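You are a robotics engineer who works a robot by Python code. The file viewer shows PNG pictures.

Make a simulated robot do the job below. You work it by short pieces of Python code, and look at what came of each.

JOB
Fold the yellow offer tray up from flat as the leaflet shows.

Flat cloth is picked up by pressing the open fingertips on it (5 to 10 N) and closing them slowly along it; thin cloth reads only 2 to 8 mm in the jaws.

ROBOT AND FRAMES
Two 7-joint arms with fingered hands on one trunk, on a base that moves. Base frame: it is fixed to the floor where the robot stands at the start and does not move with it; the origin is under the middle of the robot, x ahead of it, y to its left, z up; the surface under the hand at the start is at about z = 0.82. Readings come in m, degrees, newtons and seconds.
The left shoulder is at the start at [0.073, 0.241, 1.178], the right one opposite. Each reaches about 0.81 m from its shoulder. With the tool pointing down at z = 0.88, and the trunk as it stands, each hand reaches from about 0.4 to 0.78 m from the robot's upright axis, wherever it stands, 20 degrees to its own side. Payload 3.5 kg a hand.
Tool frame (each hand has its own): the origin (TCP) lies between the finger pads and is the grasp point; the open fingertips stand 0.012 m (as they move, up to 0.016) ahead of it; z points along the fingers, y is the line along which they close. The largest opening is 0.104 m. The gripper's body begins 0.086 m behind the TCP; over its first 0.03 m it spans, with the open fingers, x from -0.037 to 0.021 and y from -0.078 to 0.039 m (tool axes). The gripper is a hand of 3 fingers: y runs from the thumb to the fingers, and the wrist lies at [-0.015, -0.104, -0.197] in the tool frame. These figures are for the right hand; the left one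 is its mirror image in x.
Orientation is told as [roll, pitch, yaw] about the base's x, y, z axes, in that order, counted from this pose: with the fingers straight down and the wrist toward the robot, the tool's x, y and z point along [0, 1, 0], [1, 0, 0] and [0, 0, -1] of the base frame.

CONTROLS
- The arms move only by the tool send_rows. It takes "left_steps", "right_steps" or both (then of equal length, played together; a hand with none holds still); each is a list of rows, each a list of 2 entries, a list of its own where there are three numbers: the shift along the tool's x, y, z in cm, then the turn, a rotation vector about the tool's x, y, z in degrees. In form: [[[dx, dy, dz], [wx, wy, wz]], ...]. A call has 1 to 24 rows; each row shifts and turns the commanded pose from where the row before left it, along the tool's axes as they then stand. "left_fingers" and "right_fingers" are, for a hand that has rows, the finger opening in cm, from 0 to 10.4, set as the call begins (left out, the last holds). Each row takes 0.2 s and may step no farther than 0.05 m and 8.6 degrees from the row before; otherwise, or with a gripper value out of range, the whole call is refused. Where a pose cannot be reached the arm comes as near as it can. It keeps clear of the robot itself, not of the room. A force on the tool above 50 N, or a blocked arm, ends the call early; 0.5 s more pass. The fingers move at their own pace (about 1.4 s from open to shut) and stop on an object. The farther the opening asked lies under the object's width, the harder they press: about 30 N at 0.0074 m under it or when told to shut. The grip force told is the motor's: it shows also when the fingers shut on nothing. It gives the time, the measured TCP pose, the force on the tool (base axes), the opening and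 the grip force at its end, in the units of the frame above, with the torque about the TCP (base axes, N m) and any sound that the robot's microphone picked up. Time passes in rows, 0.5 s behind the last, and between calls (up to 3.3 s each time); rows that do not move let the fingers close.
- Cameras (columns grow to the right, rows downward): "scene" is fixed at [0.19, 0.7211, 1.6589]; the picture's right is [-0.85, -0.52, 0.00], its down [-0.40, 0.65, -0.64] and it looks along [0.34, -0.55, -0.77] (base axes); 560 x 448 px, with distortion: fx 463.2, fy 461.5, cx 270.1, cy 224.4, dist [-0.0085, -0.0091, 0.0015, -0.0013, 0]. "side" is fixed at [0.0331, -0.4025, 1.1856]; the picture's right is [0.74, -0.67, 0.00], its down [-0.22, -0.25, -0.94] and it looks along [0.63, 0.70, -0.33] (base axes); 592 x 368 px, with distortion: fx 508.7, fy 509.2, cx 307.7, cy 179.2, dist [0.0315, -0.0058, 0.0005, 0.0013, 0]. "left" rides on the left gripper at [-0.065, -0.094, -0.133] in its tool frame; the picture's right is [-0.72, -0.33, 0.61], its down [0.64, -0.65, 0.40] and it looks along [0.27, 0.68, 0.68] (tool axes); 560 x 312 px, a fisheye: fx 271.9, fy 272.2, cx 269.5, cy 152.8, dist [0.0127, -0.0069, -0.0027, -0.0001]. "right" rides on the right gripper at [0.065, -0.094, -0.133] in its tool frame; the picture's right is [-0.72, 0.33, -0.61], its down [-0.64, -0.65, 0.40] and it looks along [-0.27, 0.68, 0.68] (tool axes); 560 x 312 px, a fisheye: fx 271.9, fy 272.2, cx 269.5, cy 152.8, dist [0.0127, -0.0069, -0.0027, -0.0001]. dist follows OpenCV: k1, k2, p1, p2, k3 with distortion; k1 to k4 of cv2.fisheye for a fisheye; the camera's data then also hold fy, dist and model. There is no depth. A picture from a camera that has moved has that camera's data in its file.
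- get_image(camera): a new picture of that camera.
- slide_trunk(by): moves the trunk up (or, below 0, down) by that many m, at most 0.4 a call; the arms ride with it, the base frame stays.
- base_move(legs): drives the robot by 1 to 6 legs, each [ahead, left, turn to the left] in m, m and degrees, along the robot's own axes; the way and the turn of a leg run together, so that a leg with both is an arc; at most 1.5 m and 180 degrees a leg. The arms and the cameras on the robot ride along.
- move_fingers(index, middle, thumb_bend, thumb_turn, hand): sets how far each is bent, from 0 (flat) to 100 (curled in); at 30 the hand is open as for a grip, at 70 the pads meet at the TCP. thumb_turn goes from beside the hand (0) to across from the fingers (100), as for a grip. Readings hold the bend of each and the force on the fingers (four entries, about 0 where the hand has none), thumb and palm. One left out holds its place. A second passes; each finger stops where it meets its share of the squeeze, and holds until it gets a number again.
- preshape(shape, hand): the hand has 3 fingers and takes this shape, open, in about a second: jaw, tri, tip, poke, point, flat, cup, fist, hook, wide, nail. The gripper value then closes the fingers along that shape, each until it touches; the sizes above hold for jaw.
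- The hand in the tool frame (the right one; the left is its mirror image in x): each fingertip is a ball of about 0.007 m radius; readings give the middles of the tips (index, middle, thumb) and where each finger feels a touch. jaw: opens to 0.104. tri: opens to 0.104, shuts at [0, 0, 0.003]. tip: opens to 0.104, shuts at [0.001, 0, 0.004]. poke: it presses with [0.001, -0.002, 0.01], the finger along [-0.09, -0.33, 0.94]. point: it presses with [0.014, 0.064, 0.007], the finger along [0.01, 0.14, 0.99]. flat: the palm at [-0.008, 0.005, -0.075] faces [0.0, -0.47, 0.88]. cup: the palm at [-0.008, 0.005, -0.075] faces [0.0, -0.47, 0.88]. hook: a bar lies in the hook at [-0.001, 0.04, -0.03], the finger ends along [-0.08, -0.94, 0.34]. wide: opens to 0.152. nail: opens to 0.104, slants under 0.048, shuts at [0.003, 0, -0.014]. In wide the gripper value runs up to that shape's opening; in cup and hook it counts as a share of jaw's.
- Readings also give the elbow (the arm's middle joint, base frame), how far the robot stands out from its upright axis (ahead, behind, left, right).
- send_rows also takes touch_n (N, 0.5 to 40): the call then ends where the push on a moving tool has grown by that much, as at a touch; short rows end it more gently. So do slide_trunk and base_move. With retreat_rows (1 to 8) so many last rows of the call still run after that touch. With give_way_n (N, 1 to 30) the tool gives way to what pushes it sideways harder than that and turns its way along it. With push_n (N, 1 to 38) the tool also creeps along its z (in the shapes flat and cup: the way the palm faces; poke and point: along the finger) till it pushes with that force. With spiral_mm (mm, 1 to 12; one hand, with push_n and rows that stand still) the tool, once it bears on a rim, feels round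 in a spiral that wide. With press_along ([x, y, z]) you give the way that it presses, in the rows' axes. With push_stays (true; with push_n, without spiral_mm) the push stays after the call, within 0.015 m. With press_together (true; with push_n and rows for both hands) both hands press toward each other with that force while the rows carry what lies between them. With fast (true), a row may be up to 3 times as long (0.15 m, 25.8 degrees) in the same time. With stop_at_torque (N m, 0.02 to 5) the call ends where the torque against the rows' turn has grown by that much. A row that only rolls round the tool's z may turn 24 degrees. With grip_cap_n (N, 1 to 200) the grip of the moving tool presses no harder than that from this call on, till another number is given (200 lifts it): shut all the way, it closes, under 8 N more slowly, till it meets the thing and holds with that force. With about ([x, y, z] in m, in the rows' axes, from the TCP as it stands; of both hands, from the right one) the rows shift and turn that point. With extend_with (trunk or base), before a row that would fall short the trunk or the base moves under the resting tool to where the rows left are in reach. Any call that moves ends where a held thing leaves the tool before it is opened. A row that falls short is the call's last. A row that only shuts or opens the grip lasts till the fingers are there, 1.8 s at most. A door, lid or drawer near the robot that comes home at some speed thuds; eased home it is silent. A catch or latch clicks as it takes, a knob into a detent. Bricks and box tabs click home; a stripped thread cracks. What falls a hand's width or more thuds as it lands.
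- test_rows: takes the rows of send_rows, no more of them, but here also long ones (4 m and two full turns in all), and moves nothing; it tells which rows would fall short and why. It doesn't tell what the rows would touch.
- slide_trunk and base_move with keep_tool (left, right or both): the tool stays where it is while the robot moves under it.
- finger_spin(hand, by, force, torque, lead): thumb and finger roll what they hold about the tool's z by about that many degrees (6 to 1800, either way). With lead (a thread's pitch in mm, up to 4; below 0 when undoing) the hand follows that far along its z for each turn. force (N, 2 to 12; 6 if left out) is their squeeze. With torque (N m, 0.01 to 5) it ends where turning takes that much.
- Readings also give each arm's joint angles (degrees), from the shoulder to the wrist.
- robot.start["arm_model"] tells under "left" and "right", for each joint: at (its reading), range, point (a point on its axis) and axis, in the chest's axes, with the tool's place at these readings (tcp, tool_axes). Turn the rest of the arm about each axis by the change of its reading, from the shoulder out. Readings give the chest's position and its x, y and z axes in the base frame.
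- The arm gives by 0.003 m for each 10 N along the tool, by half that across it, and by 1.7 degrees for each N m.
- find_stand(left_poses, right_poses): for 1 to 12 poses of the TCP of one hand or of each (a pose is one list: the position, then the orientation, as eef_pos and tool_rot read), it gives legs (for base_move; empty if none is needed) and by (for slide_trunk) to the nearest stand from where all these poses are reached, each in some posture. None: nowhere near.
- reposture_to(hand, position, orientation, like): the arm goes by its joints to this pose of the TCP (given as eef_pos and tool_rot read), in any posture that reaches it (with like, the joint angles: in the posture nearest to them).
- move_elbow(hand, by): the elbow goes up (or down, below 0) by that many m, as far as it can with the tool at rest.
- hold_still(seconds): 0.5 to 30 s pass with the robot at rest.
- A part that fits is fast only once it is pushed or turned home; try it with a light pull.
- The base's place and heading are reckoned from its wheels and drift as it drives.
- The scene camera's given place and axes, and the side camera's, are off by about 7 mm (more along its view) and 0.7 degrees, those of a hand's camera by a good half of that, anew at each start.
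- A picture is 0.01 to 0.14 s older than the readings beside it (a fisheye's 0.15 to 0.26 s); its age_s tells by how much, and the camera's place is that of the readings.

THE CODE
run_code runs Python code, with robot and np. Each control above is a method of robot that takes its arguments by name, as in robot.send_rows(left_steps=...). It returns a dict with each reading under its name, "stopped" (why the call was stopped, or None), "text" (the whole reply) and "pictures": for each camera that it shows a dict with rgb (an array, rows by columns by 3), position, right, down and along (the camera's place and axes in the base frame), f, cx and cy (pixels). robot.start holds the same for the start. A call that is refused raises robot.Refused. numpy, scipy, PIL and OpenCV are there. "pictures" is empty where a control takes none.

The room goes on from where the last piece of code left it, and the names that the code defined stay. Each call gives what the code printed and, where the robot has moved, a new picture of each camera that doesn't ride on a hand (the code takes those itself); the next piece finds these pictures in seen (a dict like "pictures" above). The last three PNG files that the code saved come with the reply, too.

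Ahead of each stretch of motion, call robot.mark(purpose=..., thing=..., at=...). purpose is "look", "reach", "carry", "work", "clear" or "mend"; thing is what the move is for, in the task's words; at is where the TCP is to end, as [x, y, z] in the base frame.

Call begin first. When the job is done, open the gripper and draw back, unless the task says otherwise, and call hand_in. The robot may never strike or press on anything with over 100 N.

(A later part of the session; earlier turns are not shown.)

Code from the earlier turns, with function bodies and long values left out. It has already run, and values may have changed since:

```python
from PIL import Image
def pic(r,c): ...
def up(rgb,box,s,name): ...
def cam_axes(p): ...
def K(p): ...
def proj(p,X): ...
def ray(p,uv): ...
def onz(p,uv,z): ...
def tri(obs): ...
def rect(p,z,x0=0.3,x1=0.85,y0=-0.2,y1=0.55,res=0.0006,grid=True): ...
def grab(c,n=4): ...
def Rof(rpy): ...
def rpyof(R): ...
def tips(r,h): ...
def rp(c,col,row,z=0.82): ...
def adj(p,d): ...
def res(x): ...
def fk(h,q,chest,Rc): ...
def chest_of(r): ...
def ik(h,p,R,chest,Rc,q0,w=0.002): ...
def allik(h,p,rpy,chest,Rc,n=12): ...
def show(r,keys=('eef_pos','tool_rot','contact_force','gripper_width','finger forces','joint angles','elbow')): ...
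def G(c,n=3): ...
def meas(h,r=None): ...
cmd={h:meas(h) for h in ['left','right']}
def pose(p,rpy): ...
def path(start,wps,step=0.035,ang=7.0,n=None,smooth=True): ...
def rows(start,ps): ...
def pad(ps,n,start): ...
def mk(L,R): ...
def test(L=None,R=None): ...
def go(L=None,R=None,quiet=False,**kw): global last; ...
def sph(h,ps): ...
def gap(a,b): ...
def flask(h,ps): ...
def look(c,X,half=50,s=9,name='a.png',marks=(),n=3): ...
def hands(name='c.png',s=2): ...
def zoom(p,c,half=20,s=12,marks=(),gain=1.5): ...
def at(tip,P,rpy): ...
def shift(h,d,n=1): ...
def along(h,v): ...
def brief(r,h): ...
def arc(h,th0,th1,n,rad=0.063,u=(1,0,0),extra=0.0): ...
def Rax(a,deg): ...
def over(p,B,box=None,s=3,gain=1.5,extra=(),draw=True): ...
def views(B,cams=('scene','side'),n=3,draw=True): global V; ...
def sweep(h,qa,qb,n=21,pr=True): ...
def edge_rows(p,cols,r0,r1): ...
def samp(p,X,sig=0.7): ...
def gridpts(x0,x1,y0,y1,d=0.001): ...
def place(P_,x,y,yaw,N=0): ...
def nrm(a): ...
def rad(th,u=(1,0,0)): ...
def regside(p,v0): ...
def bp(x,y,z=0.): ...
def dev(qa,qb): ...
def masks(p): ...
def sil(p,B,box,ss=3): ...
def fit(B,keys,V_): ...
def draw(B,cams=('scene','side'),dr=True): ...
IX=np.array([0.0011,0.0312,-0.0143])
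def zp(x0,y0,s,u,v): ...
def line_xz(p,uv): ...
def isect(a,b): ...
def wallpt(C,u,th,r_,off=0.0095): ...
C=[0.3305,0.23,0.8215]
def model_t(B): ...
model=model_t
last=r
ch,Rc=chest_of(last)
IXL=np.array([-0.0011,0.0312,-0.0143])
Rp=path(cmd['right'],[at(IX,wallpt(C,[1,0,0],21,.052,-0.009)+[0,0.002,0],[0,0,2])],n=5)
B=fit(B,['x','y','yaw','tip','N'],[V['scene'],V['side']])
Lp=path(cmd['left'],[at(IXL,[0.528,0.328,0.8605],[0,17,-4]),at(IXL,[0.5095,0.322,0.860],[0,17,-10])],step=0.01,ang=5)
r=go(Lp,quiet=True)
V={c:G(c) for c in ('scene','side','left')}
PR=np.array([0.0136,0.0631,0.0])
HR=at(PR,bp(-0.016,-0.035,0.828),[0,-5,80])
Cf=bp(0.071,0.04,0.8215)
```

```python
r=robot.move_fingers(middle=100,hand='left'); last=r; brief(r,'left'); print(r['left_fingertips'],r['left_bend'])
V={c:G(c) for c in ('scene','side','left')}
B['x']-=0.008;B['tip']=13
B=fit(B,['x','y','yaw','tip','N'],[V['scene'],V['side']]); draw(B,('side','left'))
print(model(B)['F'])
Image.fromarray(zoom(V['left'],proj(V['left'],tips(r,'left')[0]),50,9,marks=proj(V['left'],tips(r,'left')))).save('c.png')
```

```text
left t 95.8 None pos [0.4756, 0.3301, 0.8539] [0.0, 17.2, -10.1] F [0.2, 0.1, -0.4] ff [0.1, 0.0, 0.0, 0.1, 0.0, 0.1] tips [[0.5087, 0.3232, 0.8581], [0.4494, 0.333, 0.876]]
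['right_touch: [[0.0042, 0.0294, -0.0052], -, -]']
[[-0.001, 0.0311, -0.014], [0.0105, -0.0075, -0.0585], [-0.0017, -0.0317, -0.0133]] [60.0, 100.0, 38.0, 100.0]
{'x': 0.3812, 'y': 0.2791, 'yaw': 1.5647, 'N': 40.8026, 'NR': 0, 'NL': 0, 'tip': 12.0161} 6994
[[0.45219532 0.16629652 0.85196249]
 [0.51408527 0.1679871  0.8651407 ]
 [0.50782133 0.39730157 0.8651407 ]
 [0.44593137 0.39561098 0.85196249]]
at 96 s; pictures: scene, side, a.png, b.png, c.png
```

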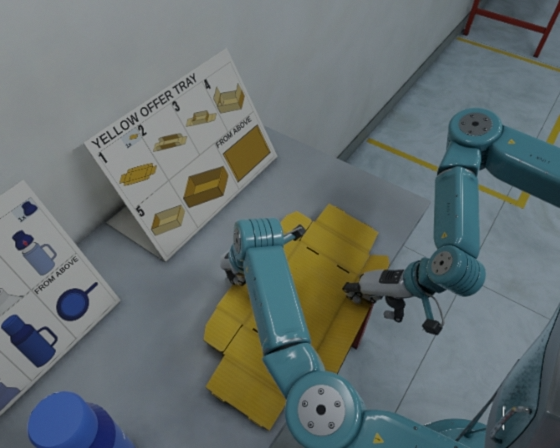

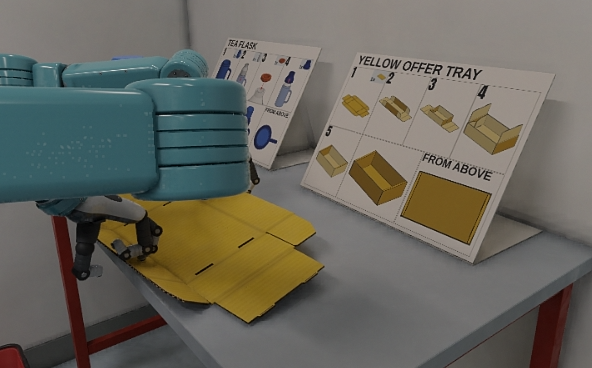

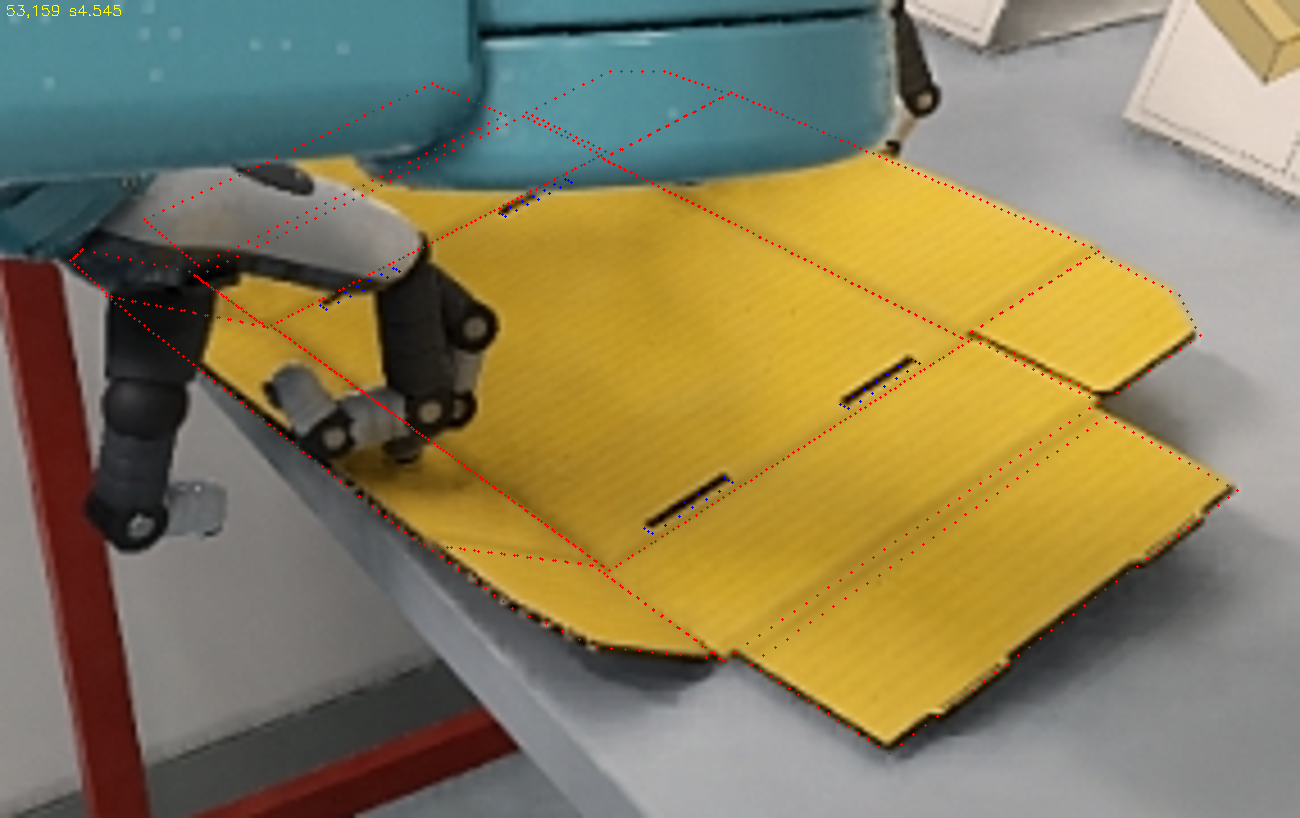

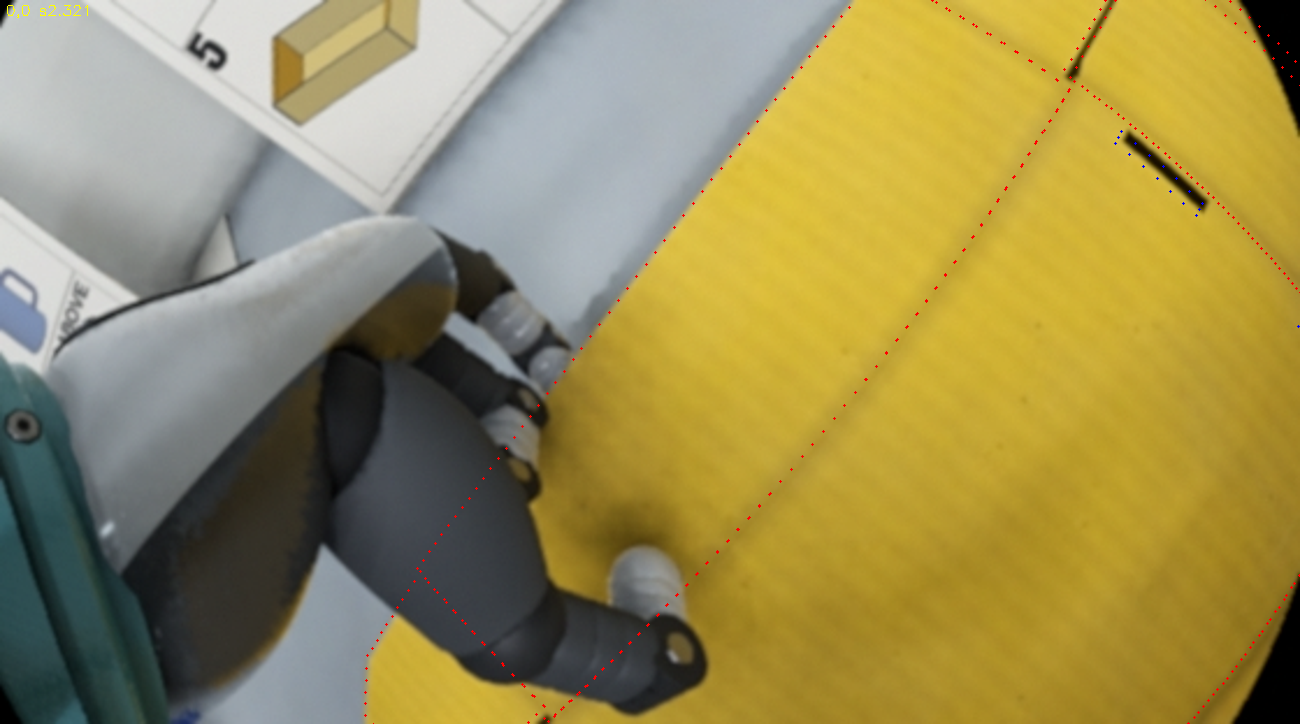

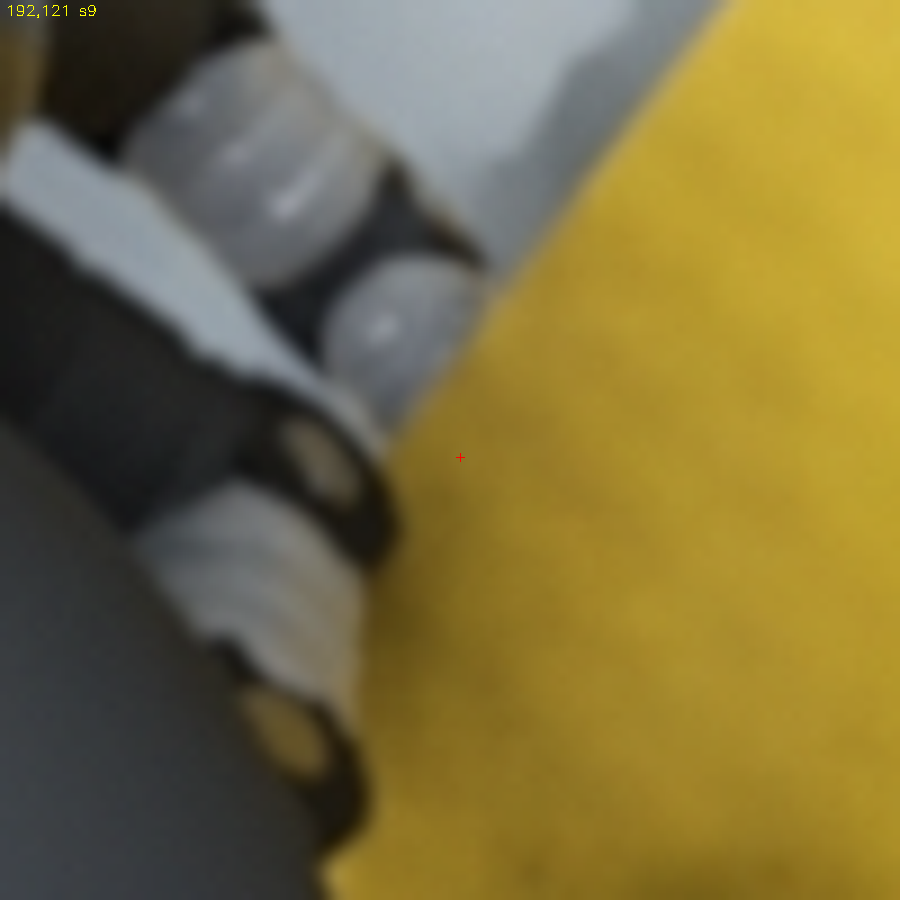

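```python
cmd['left']=meas('left'); cmd['right']=meas('right')
IXL=np.array([-0.001,0.0311,-0.014])
robot.mark(purpose='reach',thing='yellow offer tray: floor, to hold it for the far wall',at=[0.35,0.17,0.89])
C=[0.3135,0.232,0.8215]
Lp=path(cmd['left'],[at(IXL,[0.503,0.322,0.8555],[0,17,-10])],n=2)
Lp+=[Lp[-1]]*2+path(Lp[-1],[at(IXL,[0.504,0.321,0.839],[0,16,-10])],n=6)
Rp=[cmd['right']]*2+path(cmd['right'],[at(IX,[0.289,0.232,0.861],[0,0,2]),at(IX,[0.305,0.23,0.878],[0,0,4]),at(IX,[0.315,0.222,0.905],[0,0,10])],step=0.012)
Rp+=path(Rp[-1],[pose([0.33,0.185,0.905],[0,-3,45]),pose([0.355,0.165,0.895],[0,-5,70])],step=0.03,ang=8)
print(len(Rp),min(gap(a,b) for a,b in zip(pad(Lp,len(Rp),None),Rp)))
t=robot.test_rows(**mk(Lp,Rp))['text']; print(t)
if t.startswith('every'):
    r=go(Lp,Rp); brief(r,'left')
    r=robot.preshape(shape='point',hand='right'); last=r; print(r['right_fingertips'])
    V={c:G(c) for c in ('scene','side','left')}
    B['tip']=6.5;B['N']=65
    B=fit(B,['x','y','yaw','tip','N'],[V['scene'],V['side']]); draw(B,('side','scene','left'))
```

```text
18 (np.float64(0.043), (5, 8))
every row is in reach
left fingertips at the last pose, as now bent (base frame): [[0.505, 0.32, 0.839], [0.483, 0.335, 0.891], [0.445, 0.331, 0.856]]
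right fingertips at the last pose, as now bent (base frame): [[0.366, 0.194, 0.913], [0.363, 0.154, 0.942], [0.345, 0.135, 0.907]]
left err mm [ 1.5 -1.3 -0.1] deg [-0.1 -0.3 -0.1]
right err mm [ 1.7 -0.1  2.8] deg [-0.1  0.   0.3]
t 99.9 stopped None
  left {'eef_pos': [0.4724, 0.3265, 0.834], 'tool_rot': [-0.1, 15.7, -10.1], 'contact_force': [1.1, -0.4, 0.1], 'gripper_width': 0.0478, 'finger forces': [0.3, 0.1, 0.1, 0.1, 0.1, 0.0], 'joint angles': [88.1, 9.3, -73.4, 59.7, 57.7, -77.7, 37.8], 'elbow': [0.2202, 0.5369, 1.0359]}
  right {'eef_pos': [0.3567, 0.1649, 0.8978], 'tool_rot': [0.0, -4.9, 70.3], 'contact_force': [0.2, -0.4, 0.0], 'gripper_width': 0.0477, 'finger forces': [0.0, 0.1, 0.1, 0.0, 0.1, 0.1], 'joint angles': [105.2, 47.5, -97.5, 104.1, 103.3, -43.8, -19.3], 'elbow': [0.1567, -0.172, 1.1156]}
   > left joints allow a turn about the tool's z of: [50.0, -50.0]
   > right joints allow a turn about the tool's z of: [170.0, -150.0]
left t 99.9 None pos [0.4724, 0.3265, 0.834] [-0.1, 15.7, -10.1] F [1.1, -0.4, 0.1] ff [0.3, 0.1, 0.1, 0.1, 0.1, 0.0] tips [[0.5054, 0.3196, 0.8391], [0.4456, 0.3296, 0.8554]]
[[0.0137, 0.0671, -0.0023], [-0.0106, -0.0079, -0.0521], [0.0191, 0.033, -0.0276]]
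{'x': 0.3788, 'y': 0.2789, 'yaw': 1.5586, 'N': 51.6817, 'NR': 0, 'NL': 0, 'tip': 6.7066} 5160
at 102 s; pictures: scene, side, a.png, b.png, c.png
```

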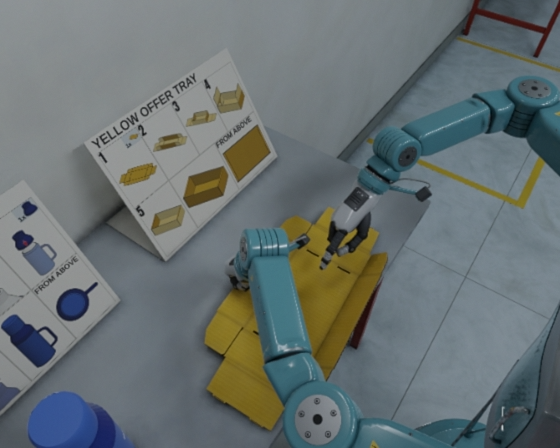

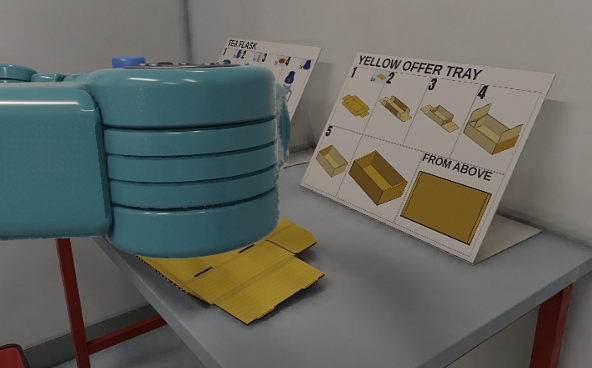

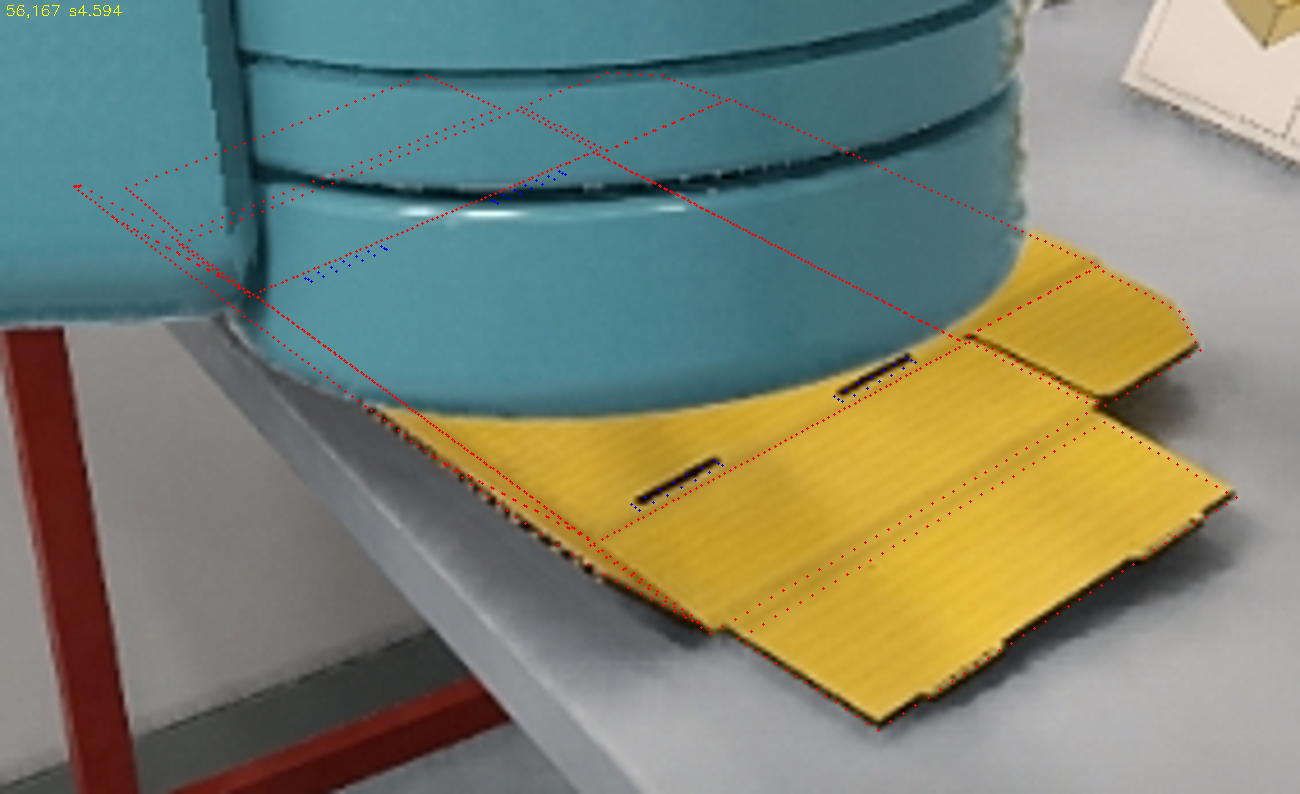

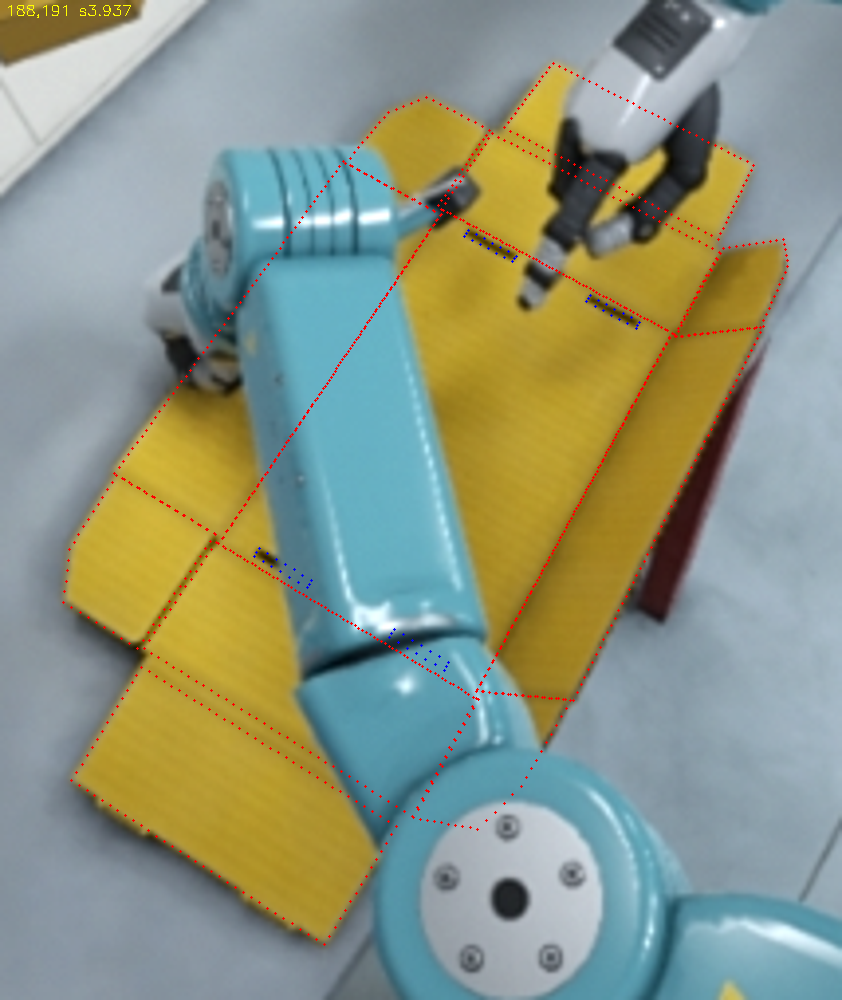

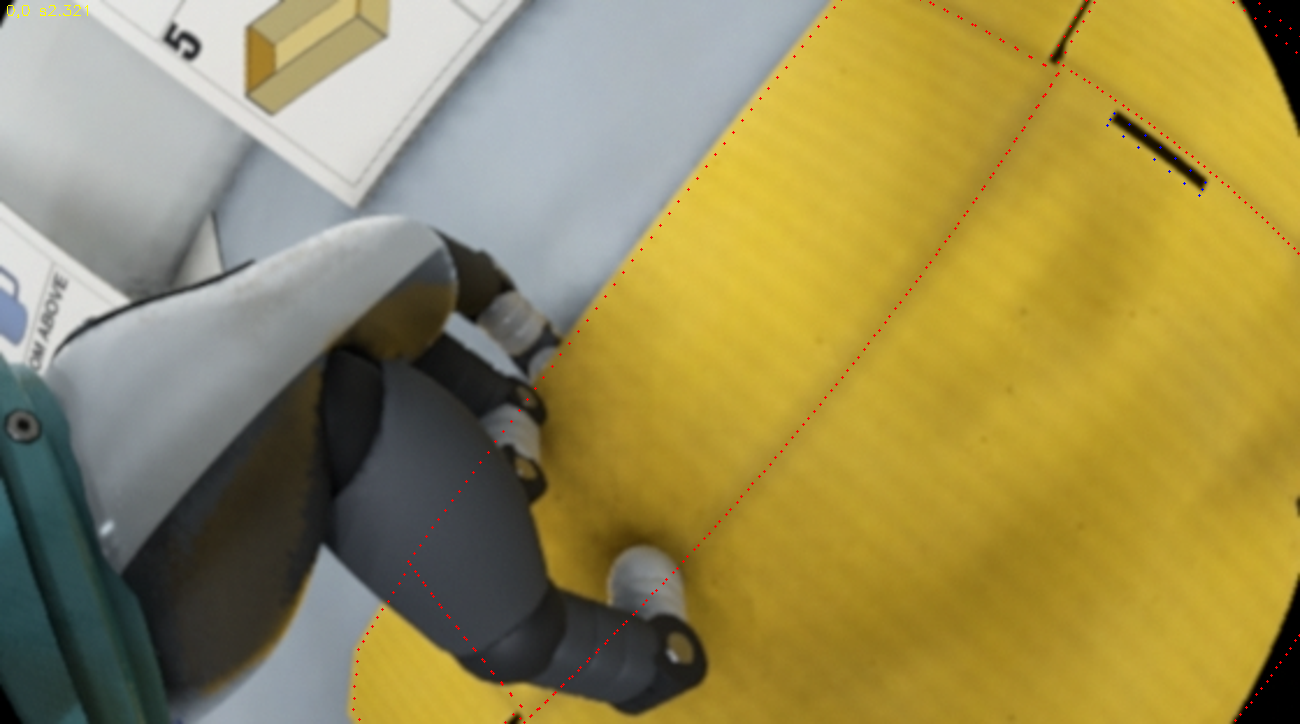

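```python
cmd['left']=meas('left'); cmd['right']=meas('right')
PR=np.array([0.0137,0.0655,-0.001])
robot.mark(purpose='work',thing='yellow offer tray: hold the floor down',at=[0.364,0.183,0.822])
tp=bp(-0.015,-0.028,0.)
Rp=path(cmd['right'],[at(PR,tp+[0,-0.003,0.862],[0,-5,78]),at(PR,tp+[0,0,0.838],[0,-5,80])],step=0.018)
n=len(Rp); Rp+=path(Rp[-1],[at(PR,tp+[0,0,0.826],[0,-5,80])],n=5)
Lp=[cmd['left']]*(n+1)+shift('left',[-0.0055,0,0],4)
print(min(gap(a,b) for a,b in zip(Lp,Rp)))
r=go(Lp,Rp,quiet=True); brief(r,'right'); brief(r,'left')
cmd['right']=meas('right')
r=go(R=shift('right',[0,0,0],6),push_n=24,push_stays=True,press_along=along('right',[0,0,-1]),quiet=True); brief(r,'right'); brief(r,'left')
V={c:G(c) for c in ('scene','side','left')}
B['tip']=0;B['F']=27
B=fit(B,['x','y','yaw','F','N'],[V['scene'],V['side']]); draw(B,('side','scene','left'))
```

```text
(np.float64(0.044), (5, 0))
right t 104.1 None pos [0.368, 0.1851, 0.8228] [-0.1, -6.6, 80.1] F [-2.2, -3.0, 10.3] ff [11.1, 0.0, 0.0, 0.0, 0.0, 0.1] tips [[0.3648, 0.2496, 0.8316], [0.3551, 0.2157, 0.8527]]
['left_touch: [[-0.0004, 0.0341, -0.0186], -, -]', 'right_touch: [[0.014, 0.0651, 0.0036], -, -]']
left t 104.1 None pos [0.4671, 0.3291, 0.8323] [-0.2, 16.1, -10.0] F [2.3, 1.1, -3.4] ff [3.7, 0.1, 0.0, 0.0, 0.0, 0.1] tips [[0.5032, 0.323, 0.8352], [0.4405, 0.3321, 0.8539]]
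['left_touch: [[-0.0004, 0.0341, -0.0186], -, -]', 'right_touch: [[0.014, 0.0651, 0.0036], -, -]']
right t 105.7 None pos [0.3686, 0.1862, 0.8182] [0.0, -8.1, 80.1] F [-2.8, -4.5, 20.7] ff [21.0, 0.0, 0.0, 0.0, 0.0, 0.1] tips [[0.3654, 0.2505, 0.8286], [0.3556, 0.216, 0.8488]]
['left_touch: [[-0.001, 0.0314, -0.0164], -, -]', 'right_touch: [[0.0165, 0.0663, 0.0032], -, -]']
left t 105.7 None pos [0.4649, 0.3282, 0.8328] [-0.1, 16.2, -10.0] F [1.7, 1.6, -5.3] ff [5.8, 0.0, 0.0, 0.1, 0.1, 0.1] tips [[0.501, 0.3221, 0.8356], [0.4383, 0.3312, 0.8544]]
['left_touch: [[-0.001, 0.0314, -0.0164], -, -]', 'right_touch: [[0.0165, 0.0663, 0.0032], -, -]']
{'x': 0.3777, 'y': 0.2811, 'yaw': 2.5602, 'N': 52.9443, 'NR': 0, 'NL': 0, 'tip': 0, 'F': 18.8141} 4758
at 106 s; pictures: scene, side, a.png, b.png, c.png
```

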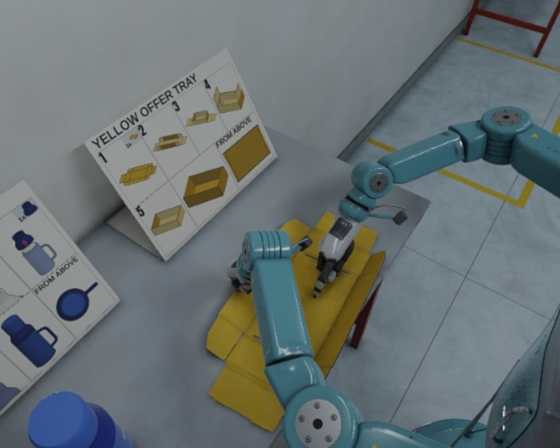

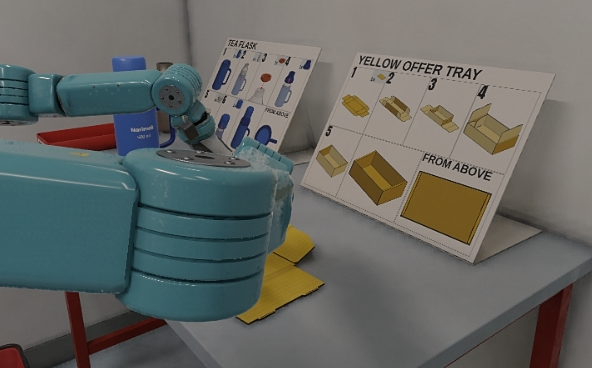

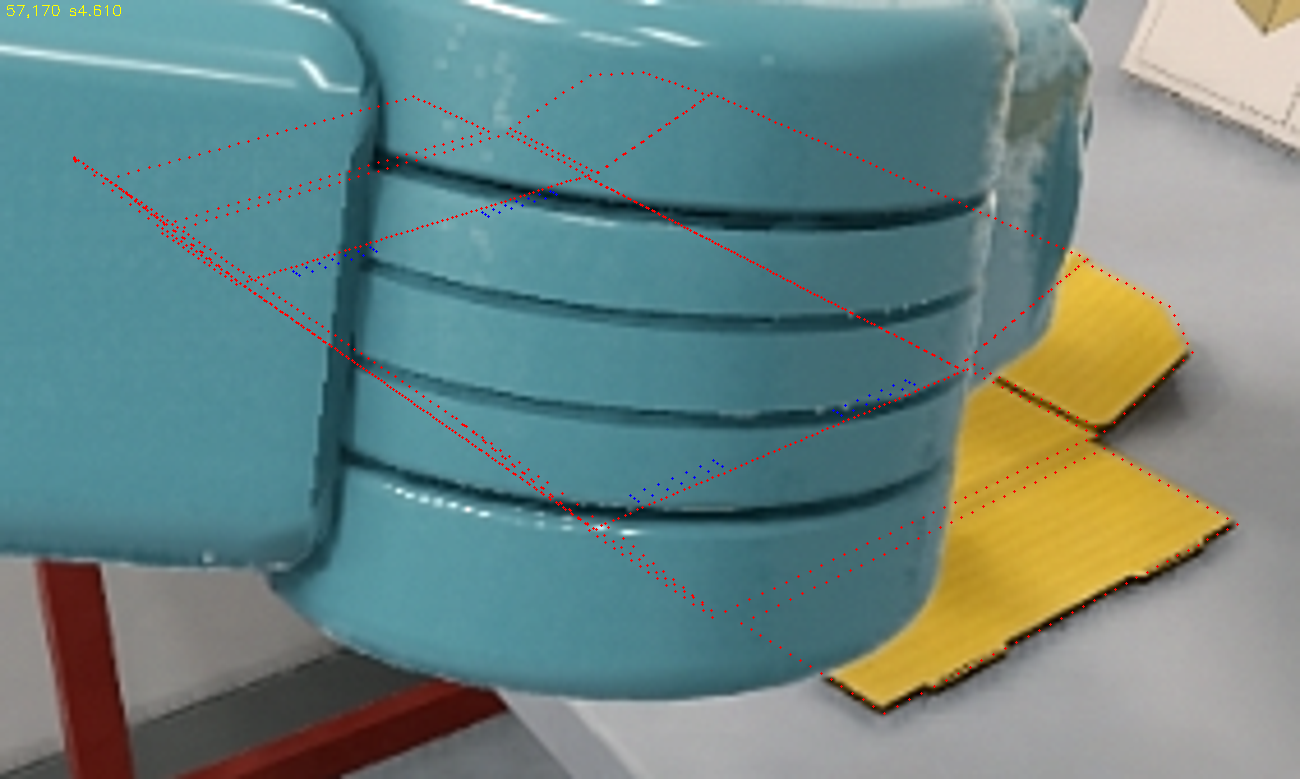

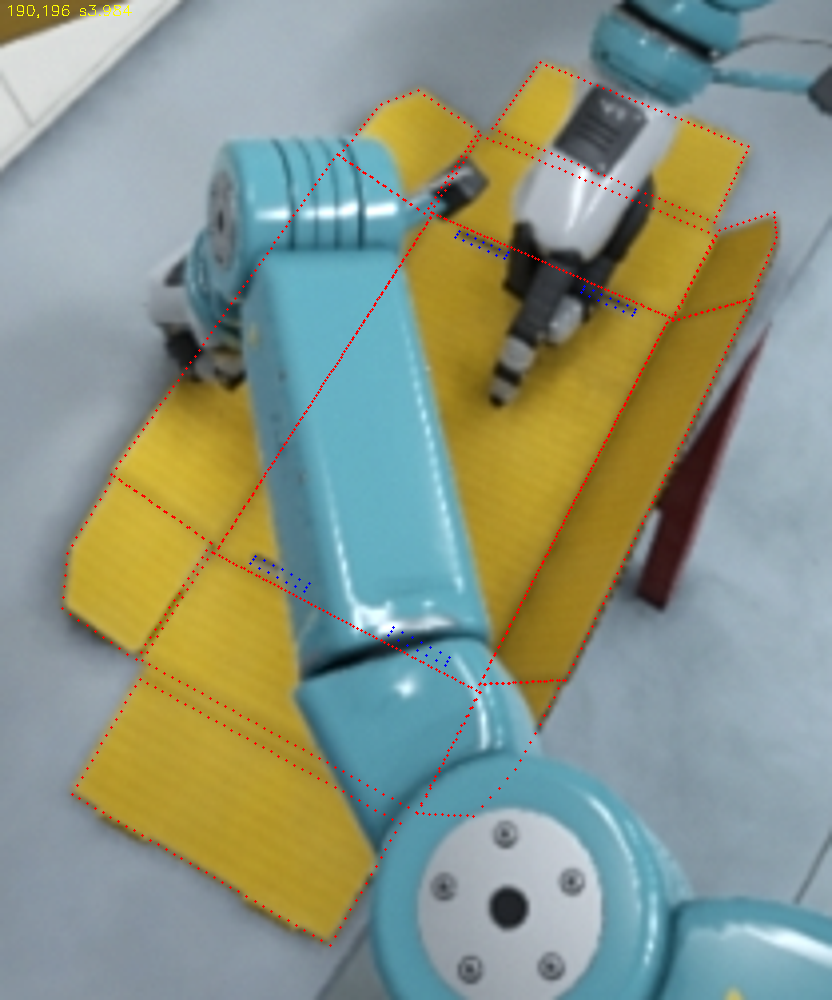

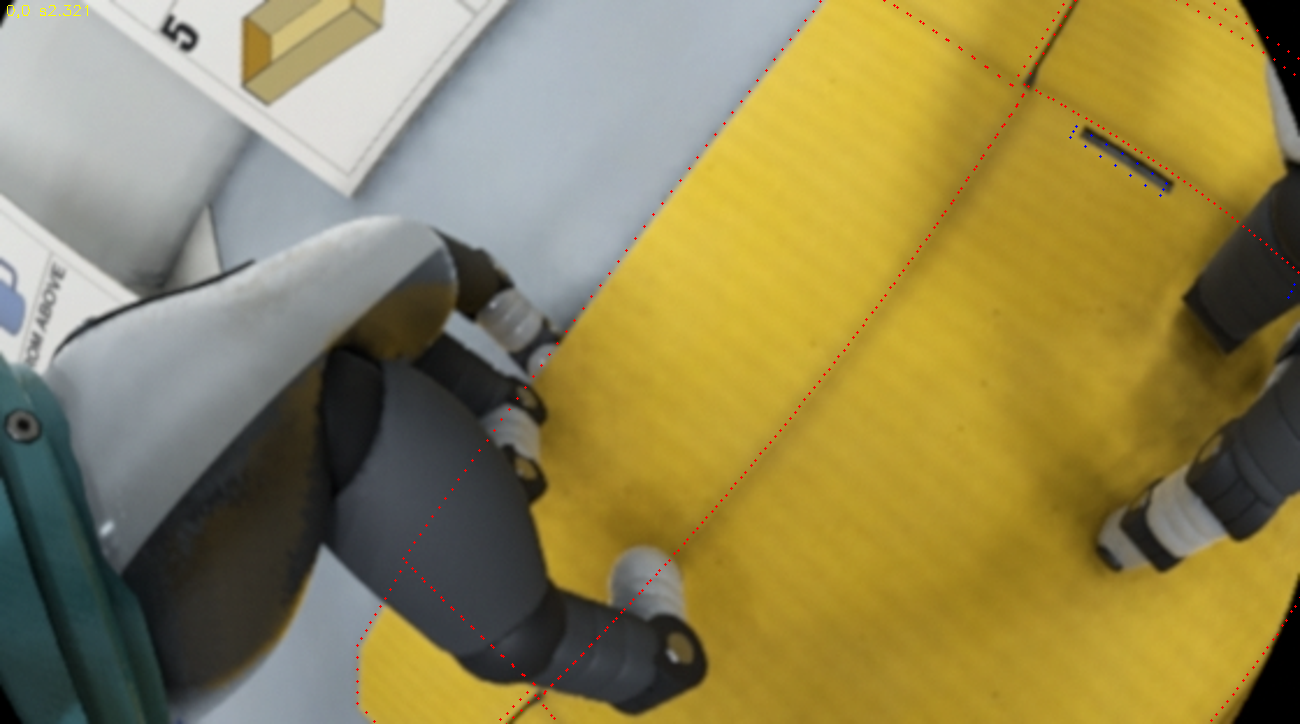

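```python
cmd['left']=meas('left'); cmd['left']=(cmd['left'][0]+[0,0,0.0015],cmd['left'][1])
Cf=[0.448,0.322,0.8225]
robot.mark(purpose='work',thing='yellow offer tray: fold the far long wall up',at=[0.385,0.325,0.853])
wp=[at(IXL,wallpt(Cf,[-1,0,0],th,r_,0.006),[0,pt,-9]) for th,r_,pt in [(33,.0545,14),(48,.0545,11),(62,.0545,8),(76,.054,5),(90,.0535,2)]]
Lp=path(cmd['left'],wp,step=0.006,ang=3)
print(len(Lp))
r=go(Lp+[Lp[-1]],quiet=True); brief(r,'left'); brief(r,'right')
V={c:G(c) for c in ('scene','left','right')}
B['F']=88
B=fit(B,['x','y','yaw','F'],[V['scene']]); draw(B,('scene','left','right'))
```

```text
11
left t 108.6 None pos [0.4247, 0.3257, 0.8634] [-0.3, 1.7, -8.8] F [5.0, -0.7, -2.8] ff [4.3, 0.0, 0.1, 0.0, 0.1, 0.0] tips [[0.4592, 0.3209, 0.8755], [0.3935, 0.3289, 0.8776]]
['left_touch: [[-0.0013, 0.0307, -0.0134], -, -]', 'right_touch: [[0.0161, 0.0644, 0.0042], -, -]']
right t 108.6 None pos [0.3675, 0.1861, 0.8167] [0.0, -8.5, 80.0] F [-1.6, -2.3, 22.4] ff [23.4, 0.1, 0.1, 0.0, 0.1, 0.1] tips [[0.3644, 0.2496, 0.8263], [0.3546, 0.2157, 0.8475]]
['left_touch: [[-0.0013, 0.0307, -0.0134], -, -]', 'right_touch: [[0.0161, 0.0644, 0.0042], -, -]']
{'x': 0.3776, 'y': 0.282, 'yaw': 2.5121, 'N': 52.9443, 'NR': 0, 'NL': 0, 'tip': 0, 'F': 85.125} 2670
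at 109 s; pictures: scene, side, a.png, b.png, c.png
```

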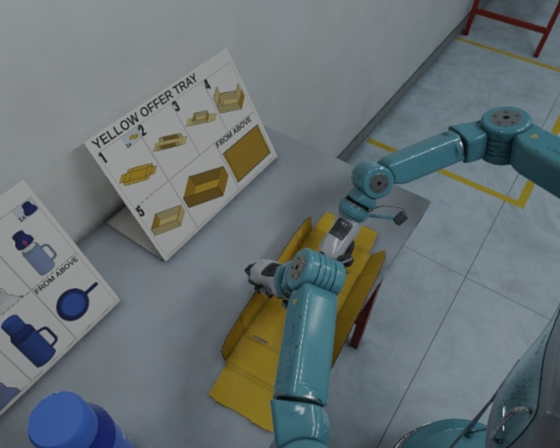

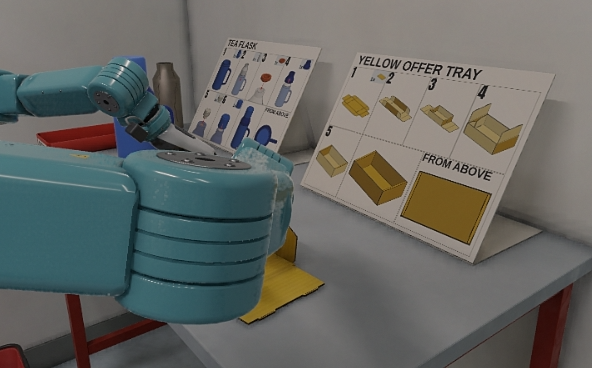

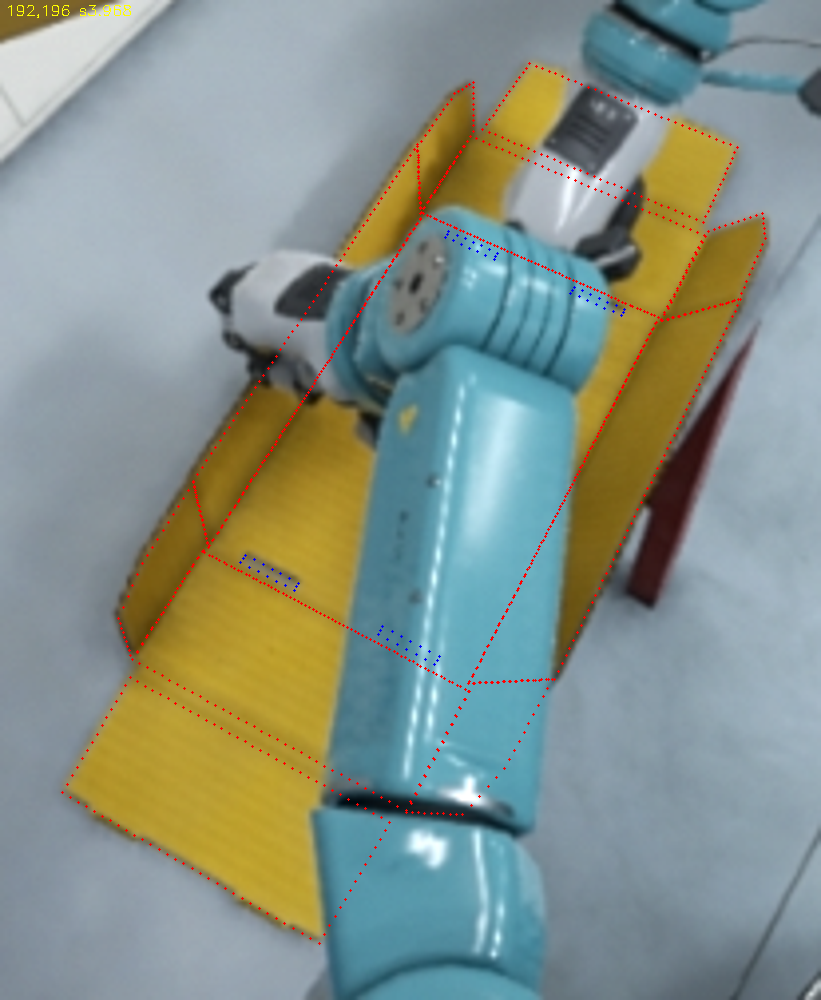

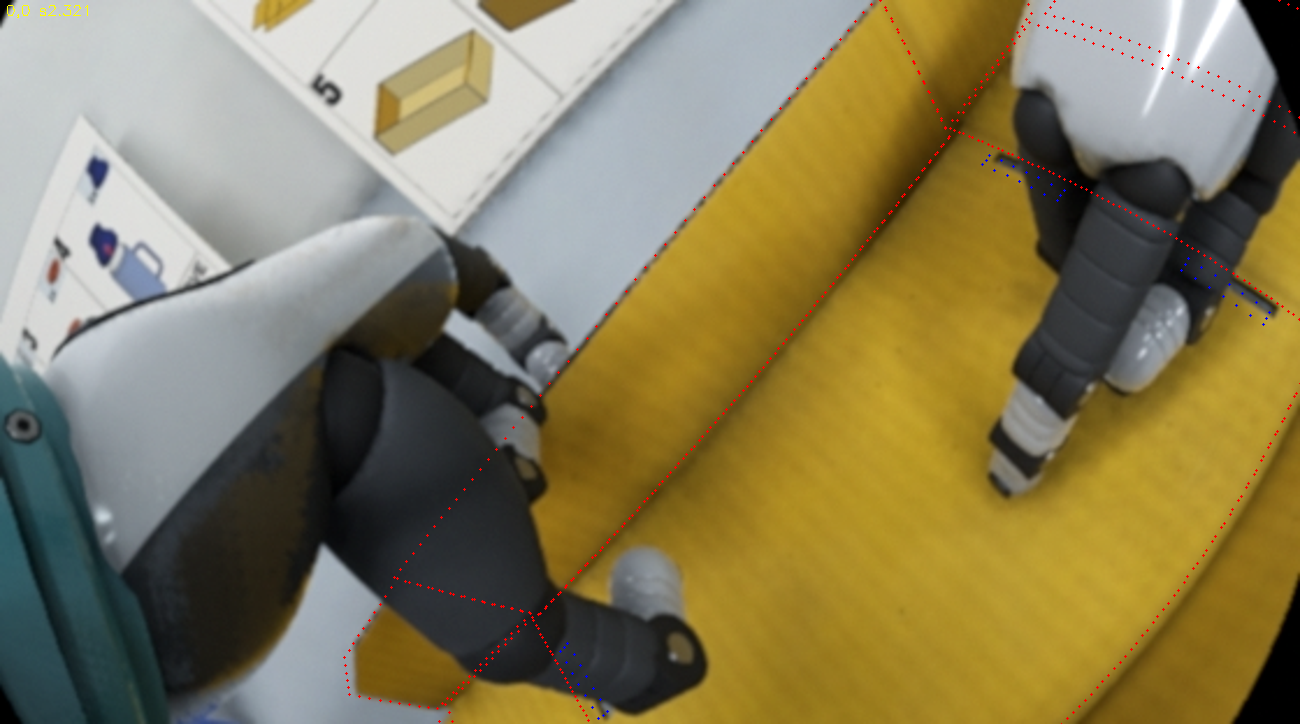

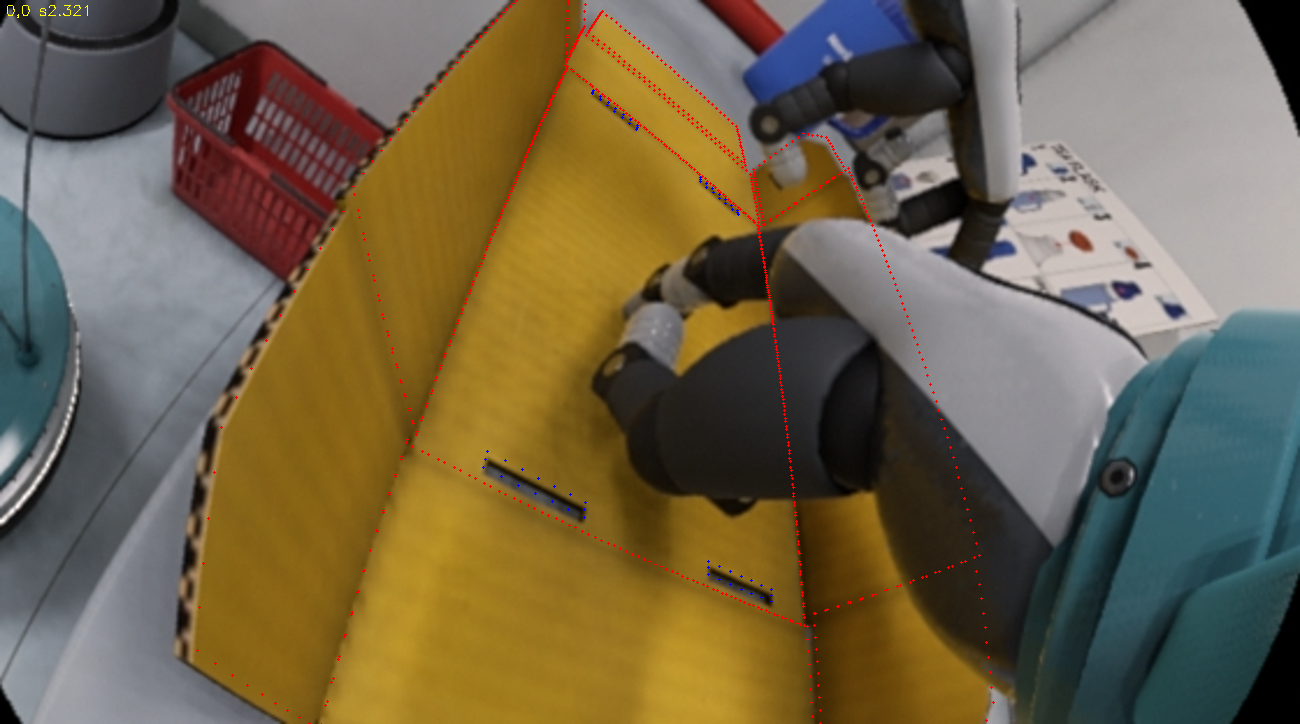

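```python
cmd['left']=meas('left')
wp=[at(IXL,wallpt(Cf,[-1,0,0],th,r_,0.005),[0,pt,-8]) for th,r_,pt in [(102,.053,0),(116,.052,0),(128,.052,0),(137,.052,0)]]
Lp=path(cmd['left'],wp,step=0.007,ang=3)
r=go(Lp+[Lp[-1]]*2,quiet=True); brief(r,'left'); brief(r,'right')
V={c:G(c) for c in ('scene','left','right')}
B['F']=132
draw(B,('scene','left','right'))
```

```text
left t 110.7 None pos [0.383, 0.3288, 0.85] [0.1, -0.6, -8.3] F [4.4, -1.2, 2.3] ff [4.5, 0.0, 0.1, 0.1, 0.0, 0.1] tips [[0.4171, 0.3243, 0.8635], [0.3512, 0.3317, 0.863]]
['left_touch: [[-0.0041, 0.033, -0.006], -, -]', 'right_touch: [[0.0164, 0.064, 0.0035], -, -]']
right t 110.7 None pos [0.3683, 0.1887, 0.8182] [0.0, -8.6, 80.0] F [-2.8, -0.7, 23.4] ff [23.7, 0.0, 0.0, 0.0, 0.0, 0.1] tips [[0.3652, 0.2522, 0.8279], [0.3553, 0.2183, 0.8491]]
['left_touch: [[-0.0041, 0.033, -0.006], -, -]', 'right_touch: [[0.0164, 0.064, 0.0035], -, -]']
at 111 s; pictures: scene, side, a.png, b.png, c.png
```

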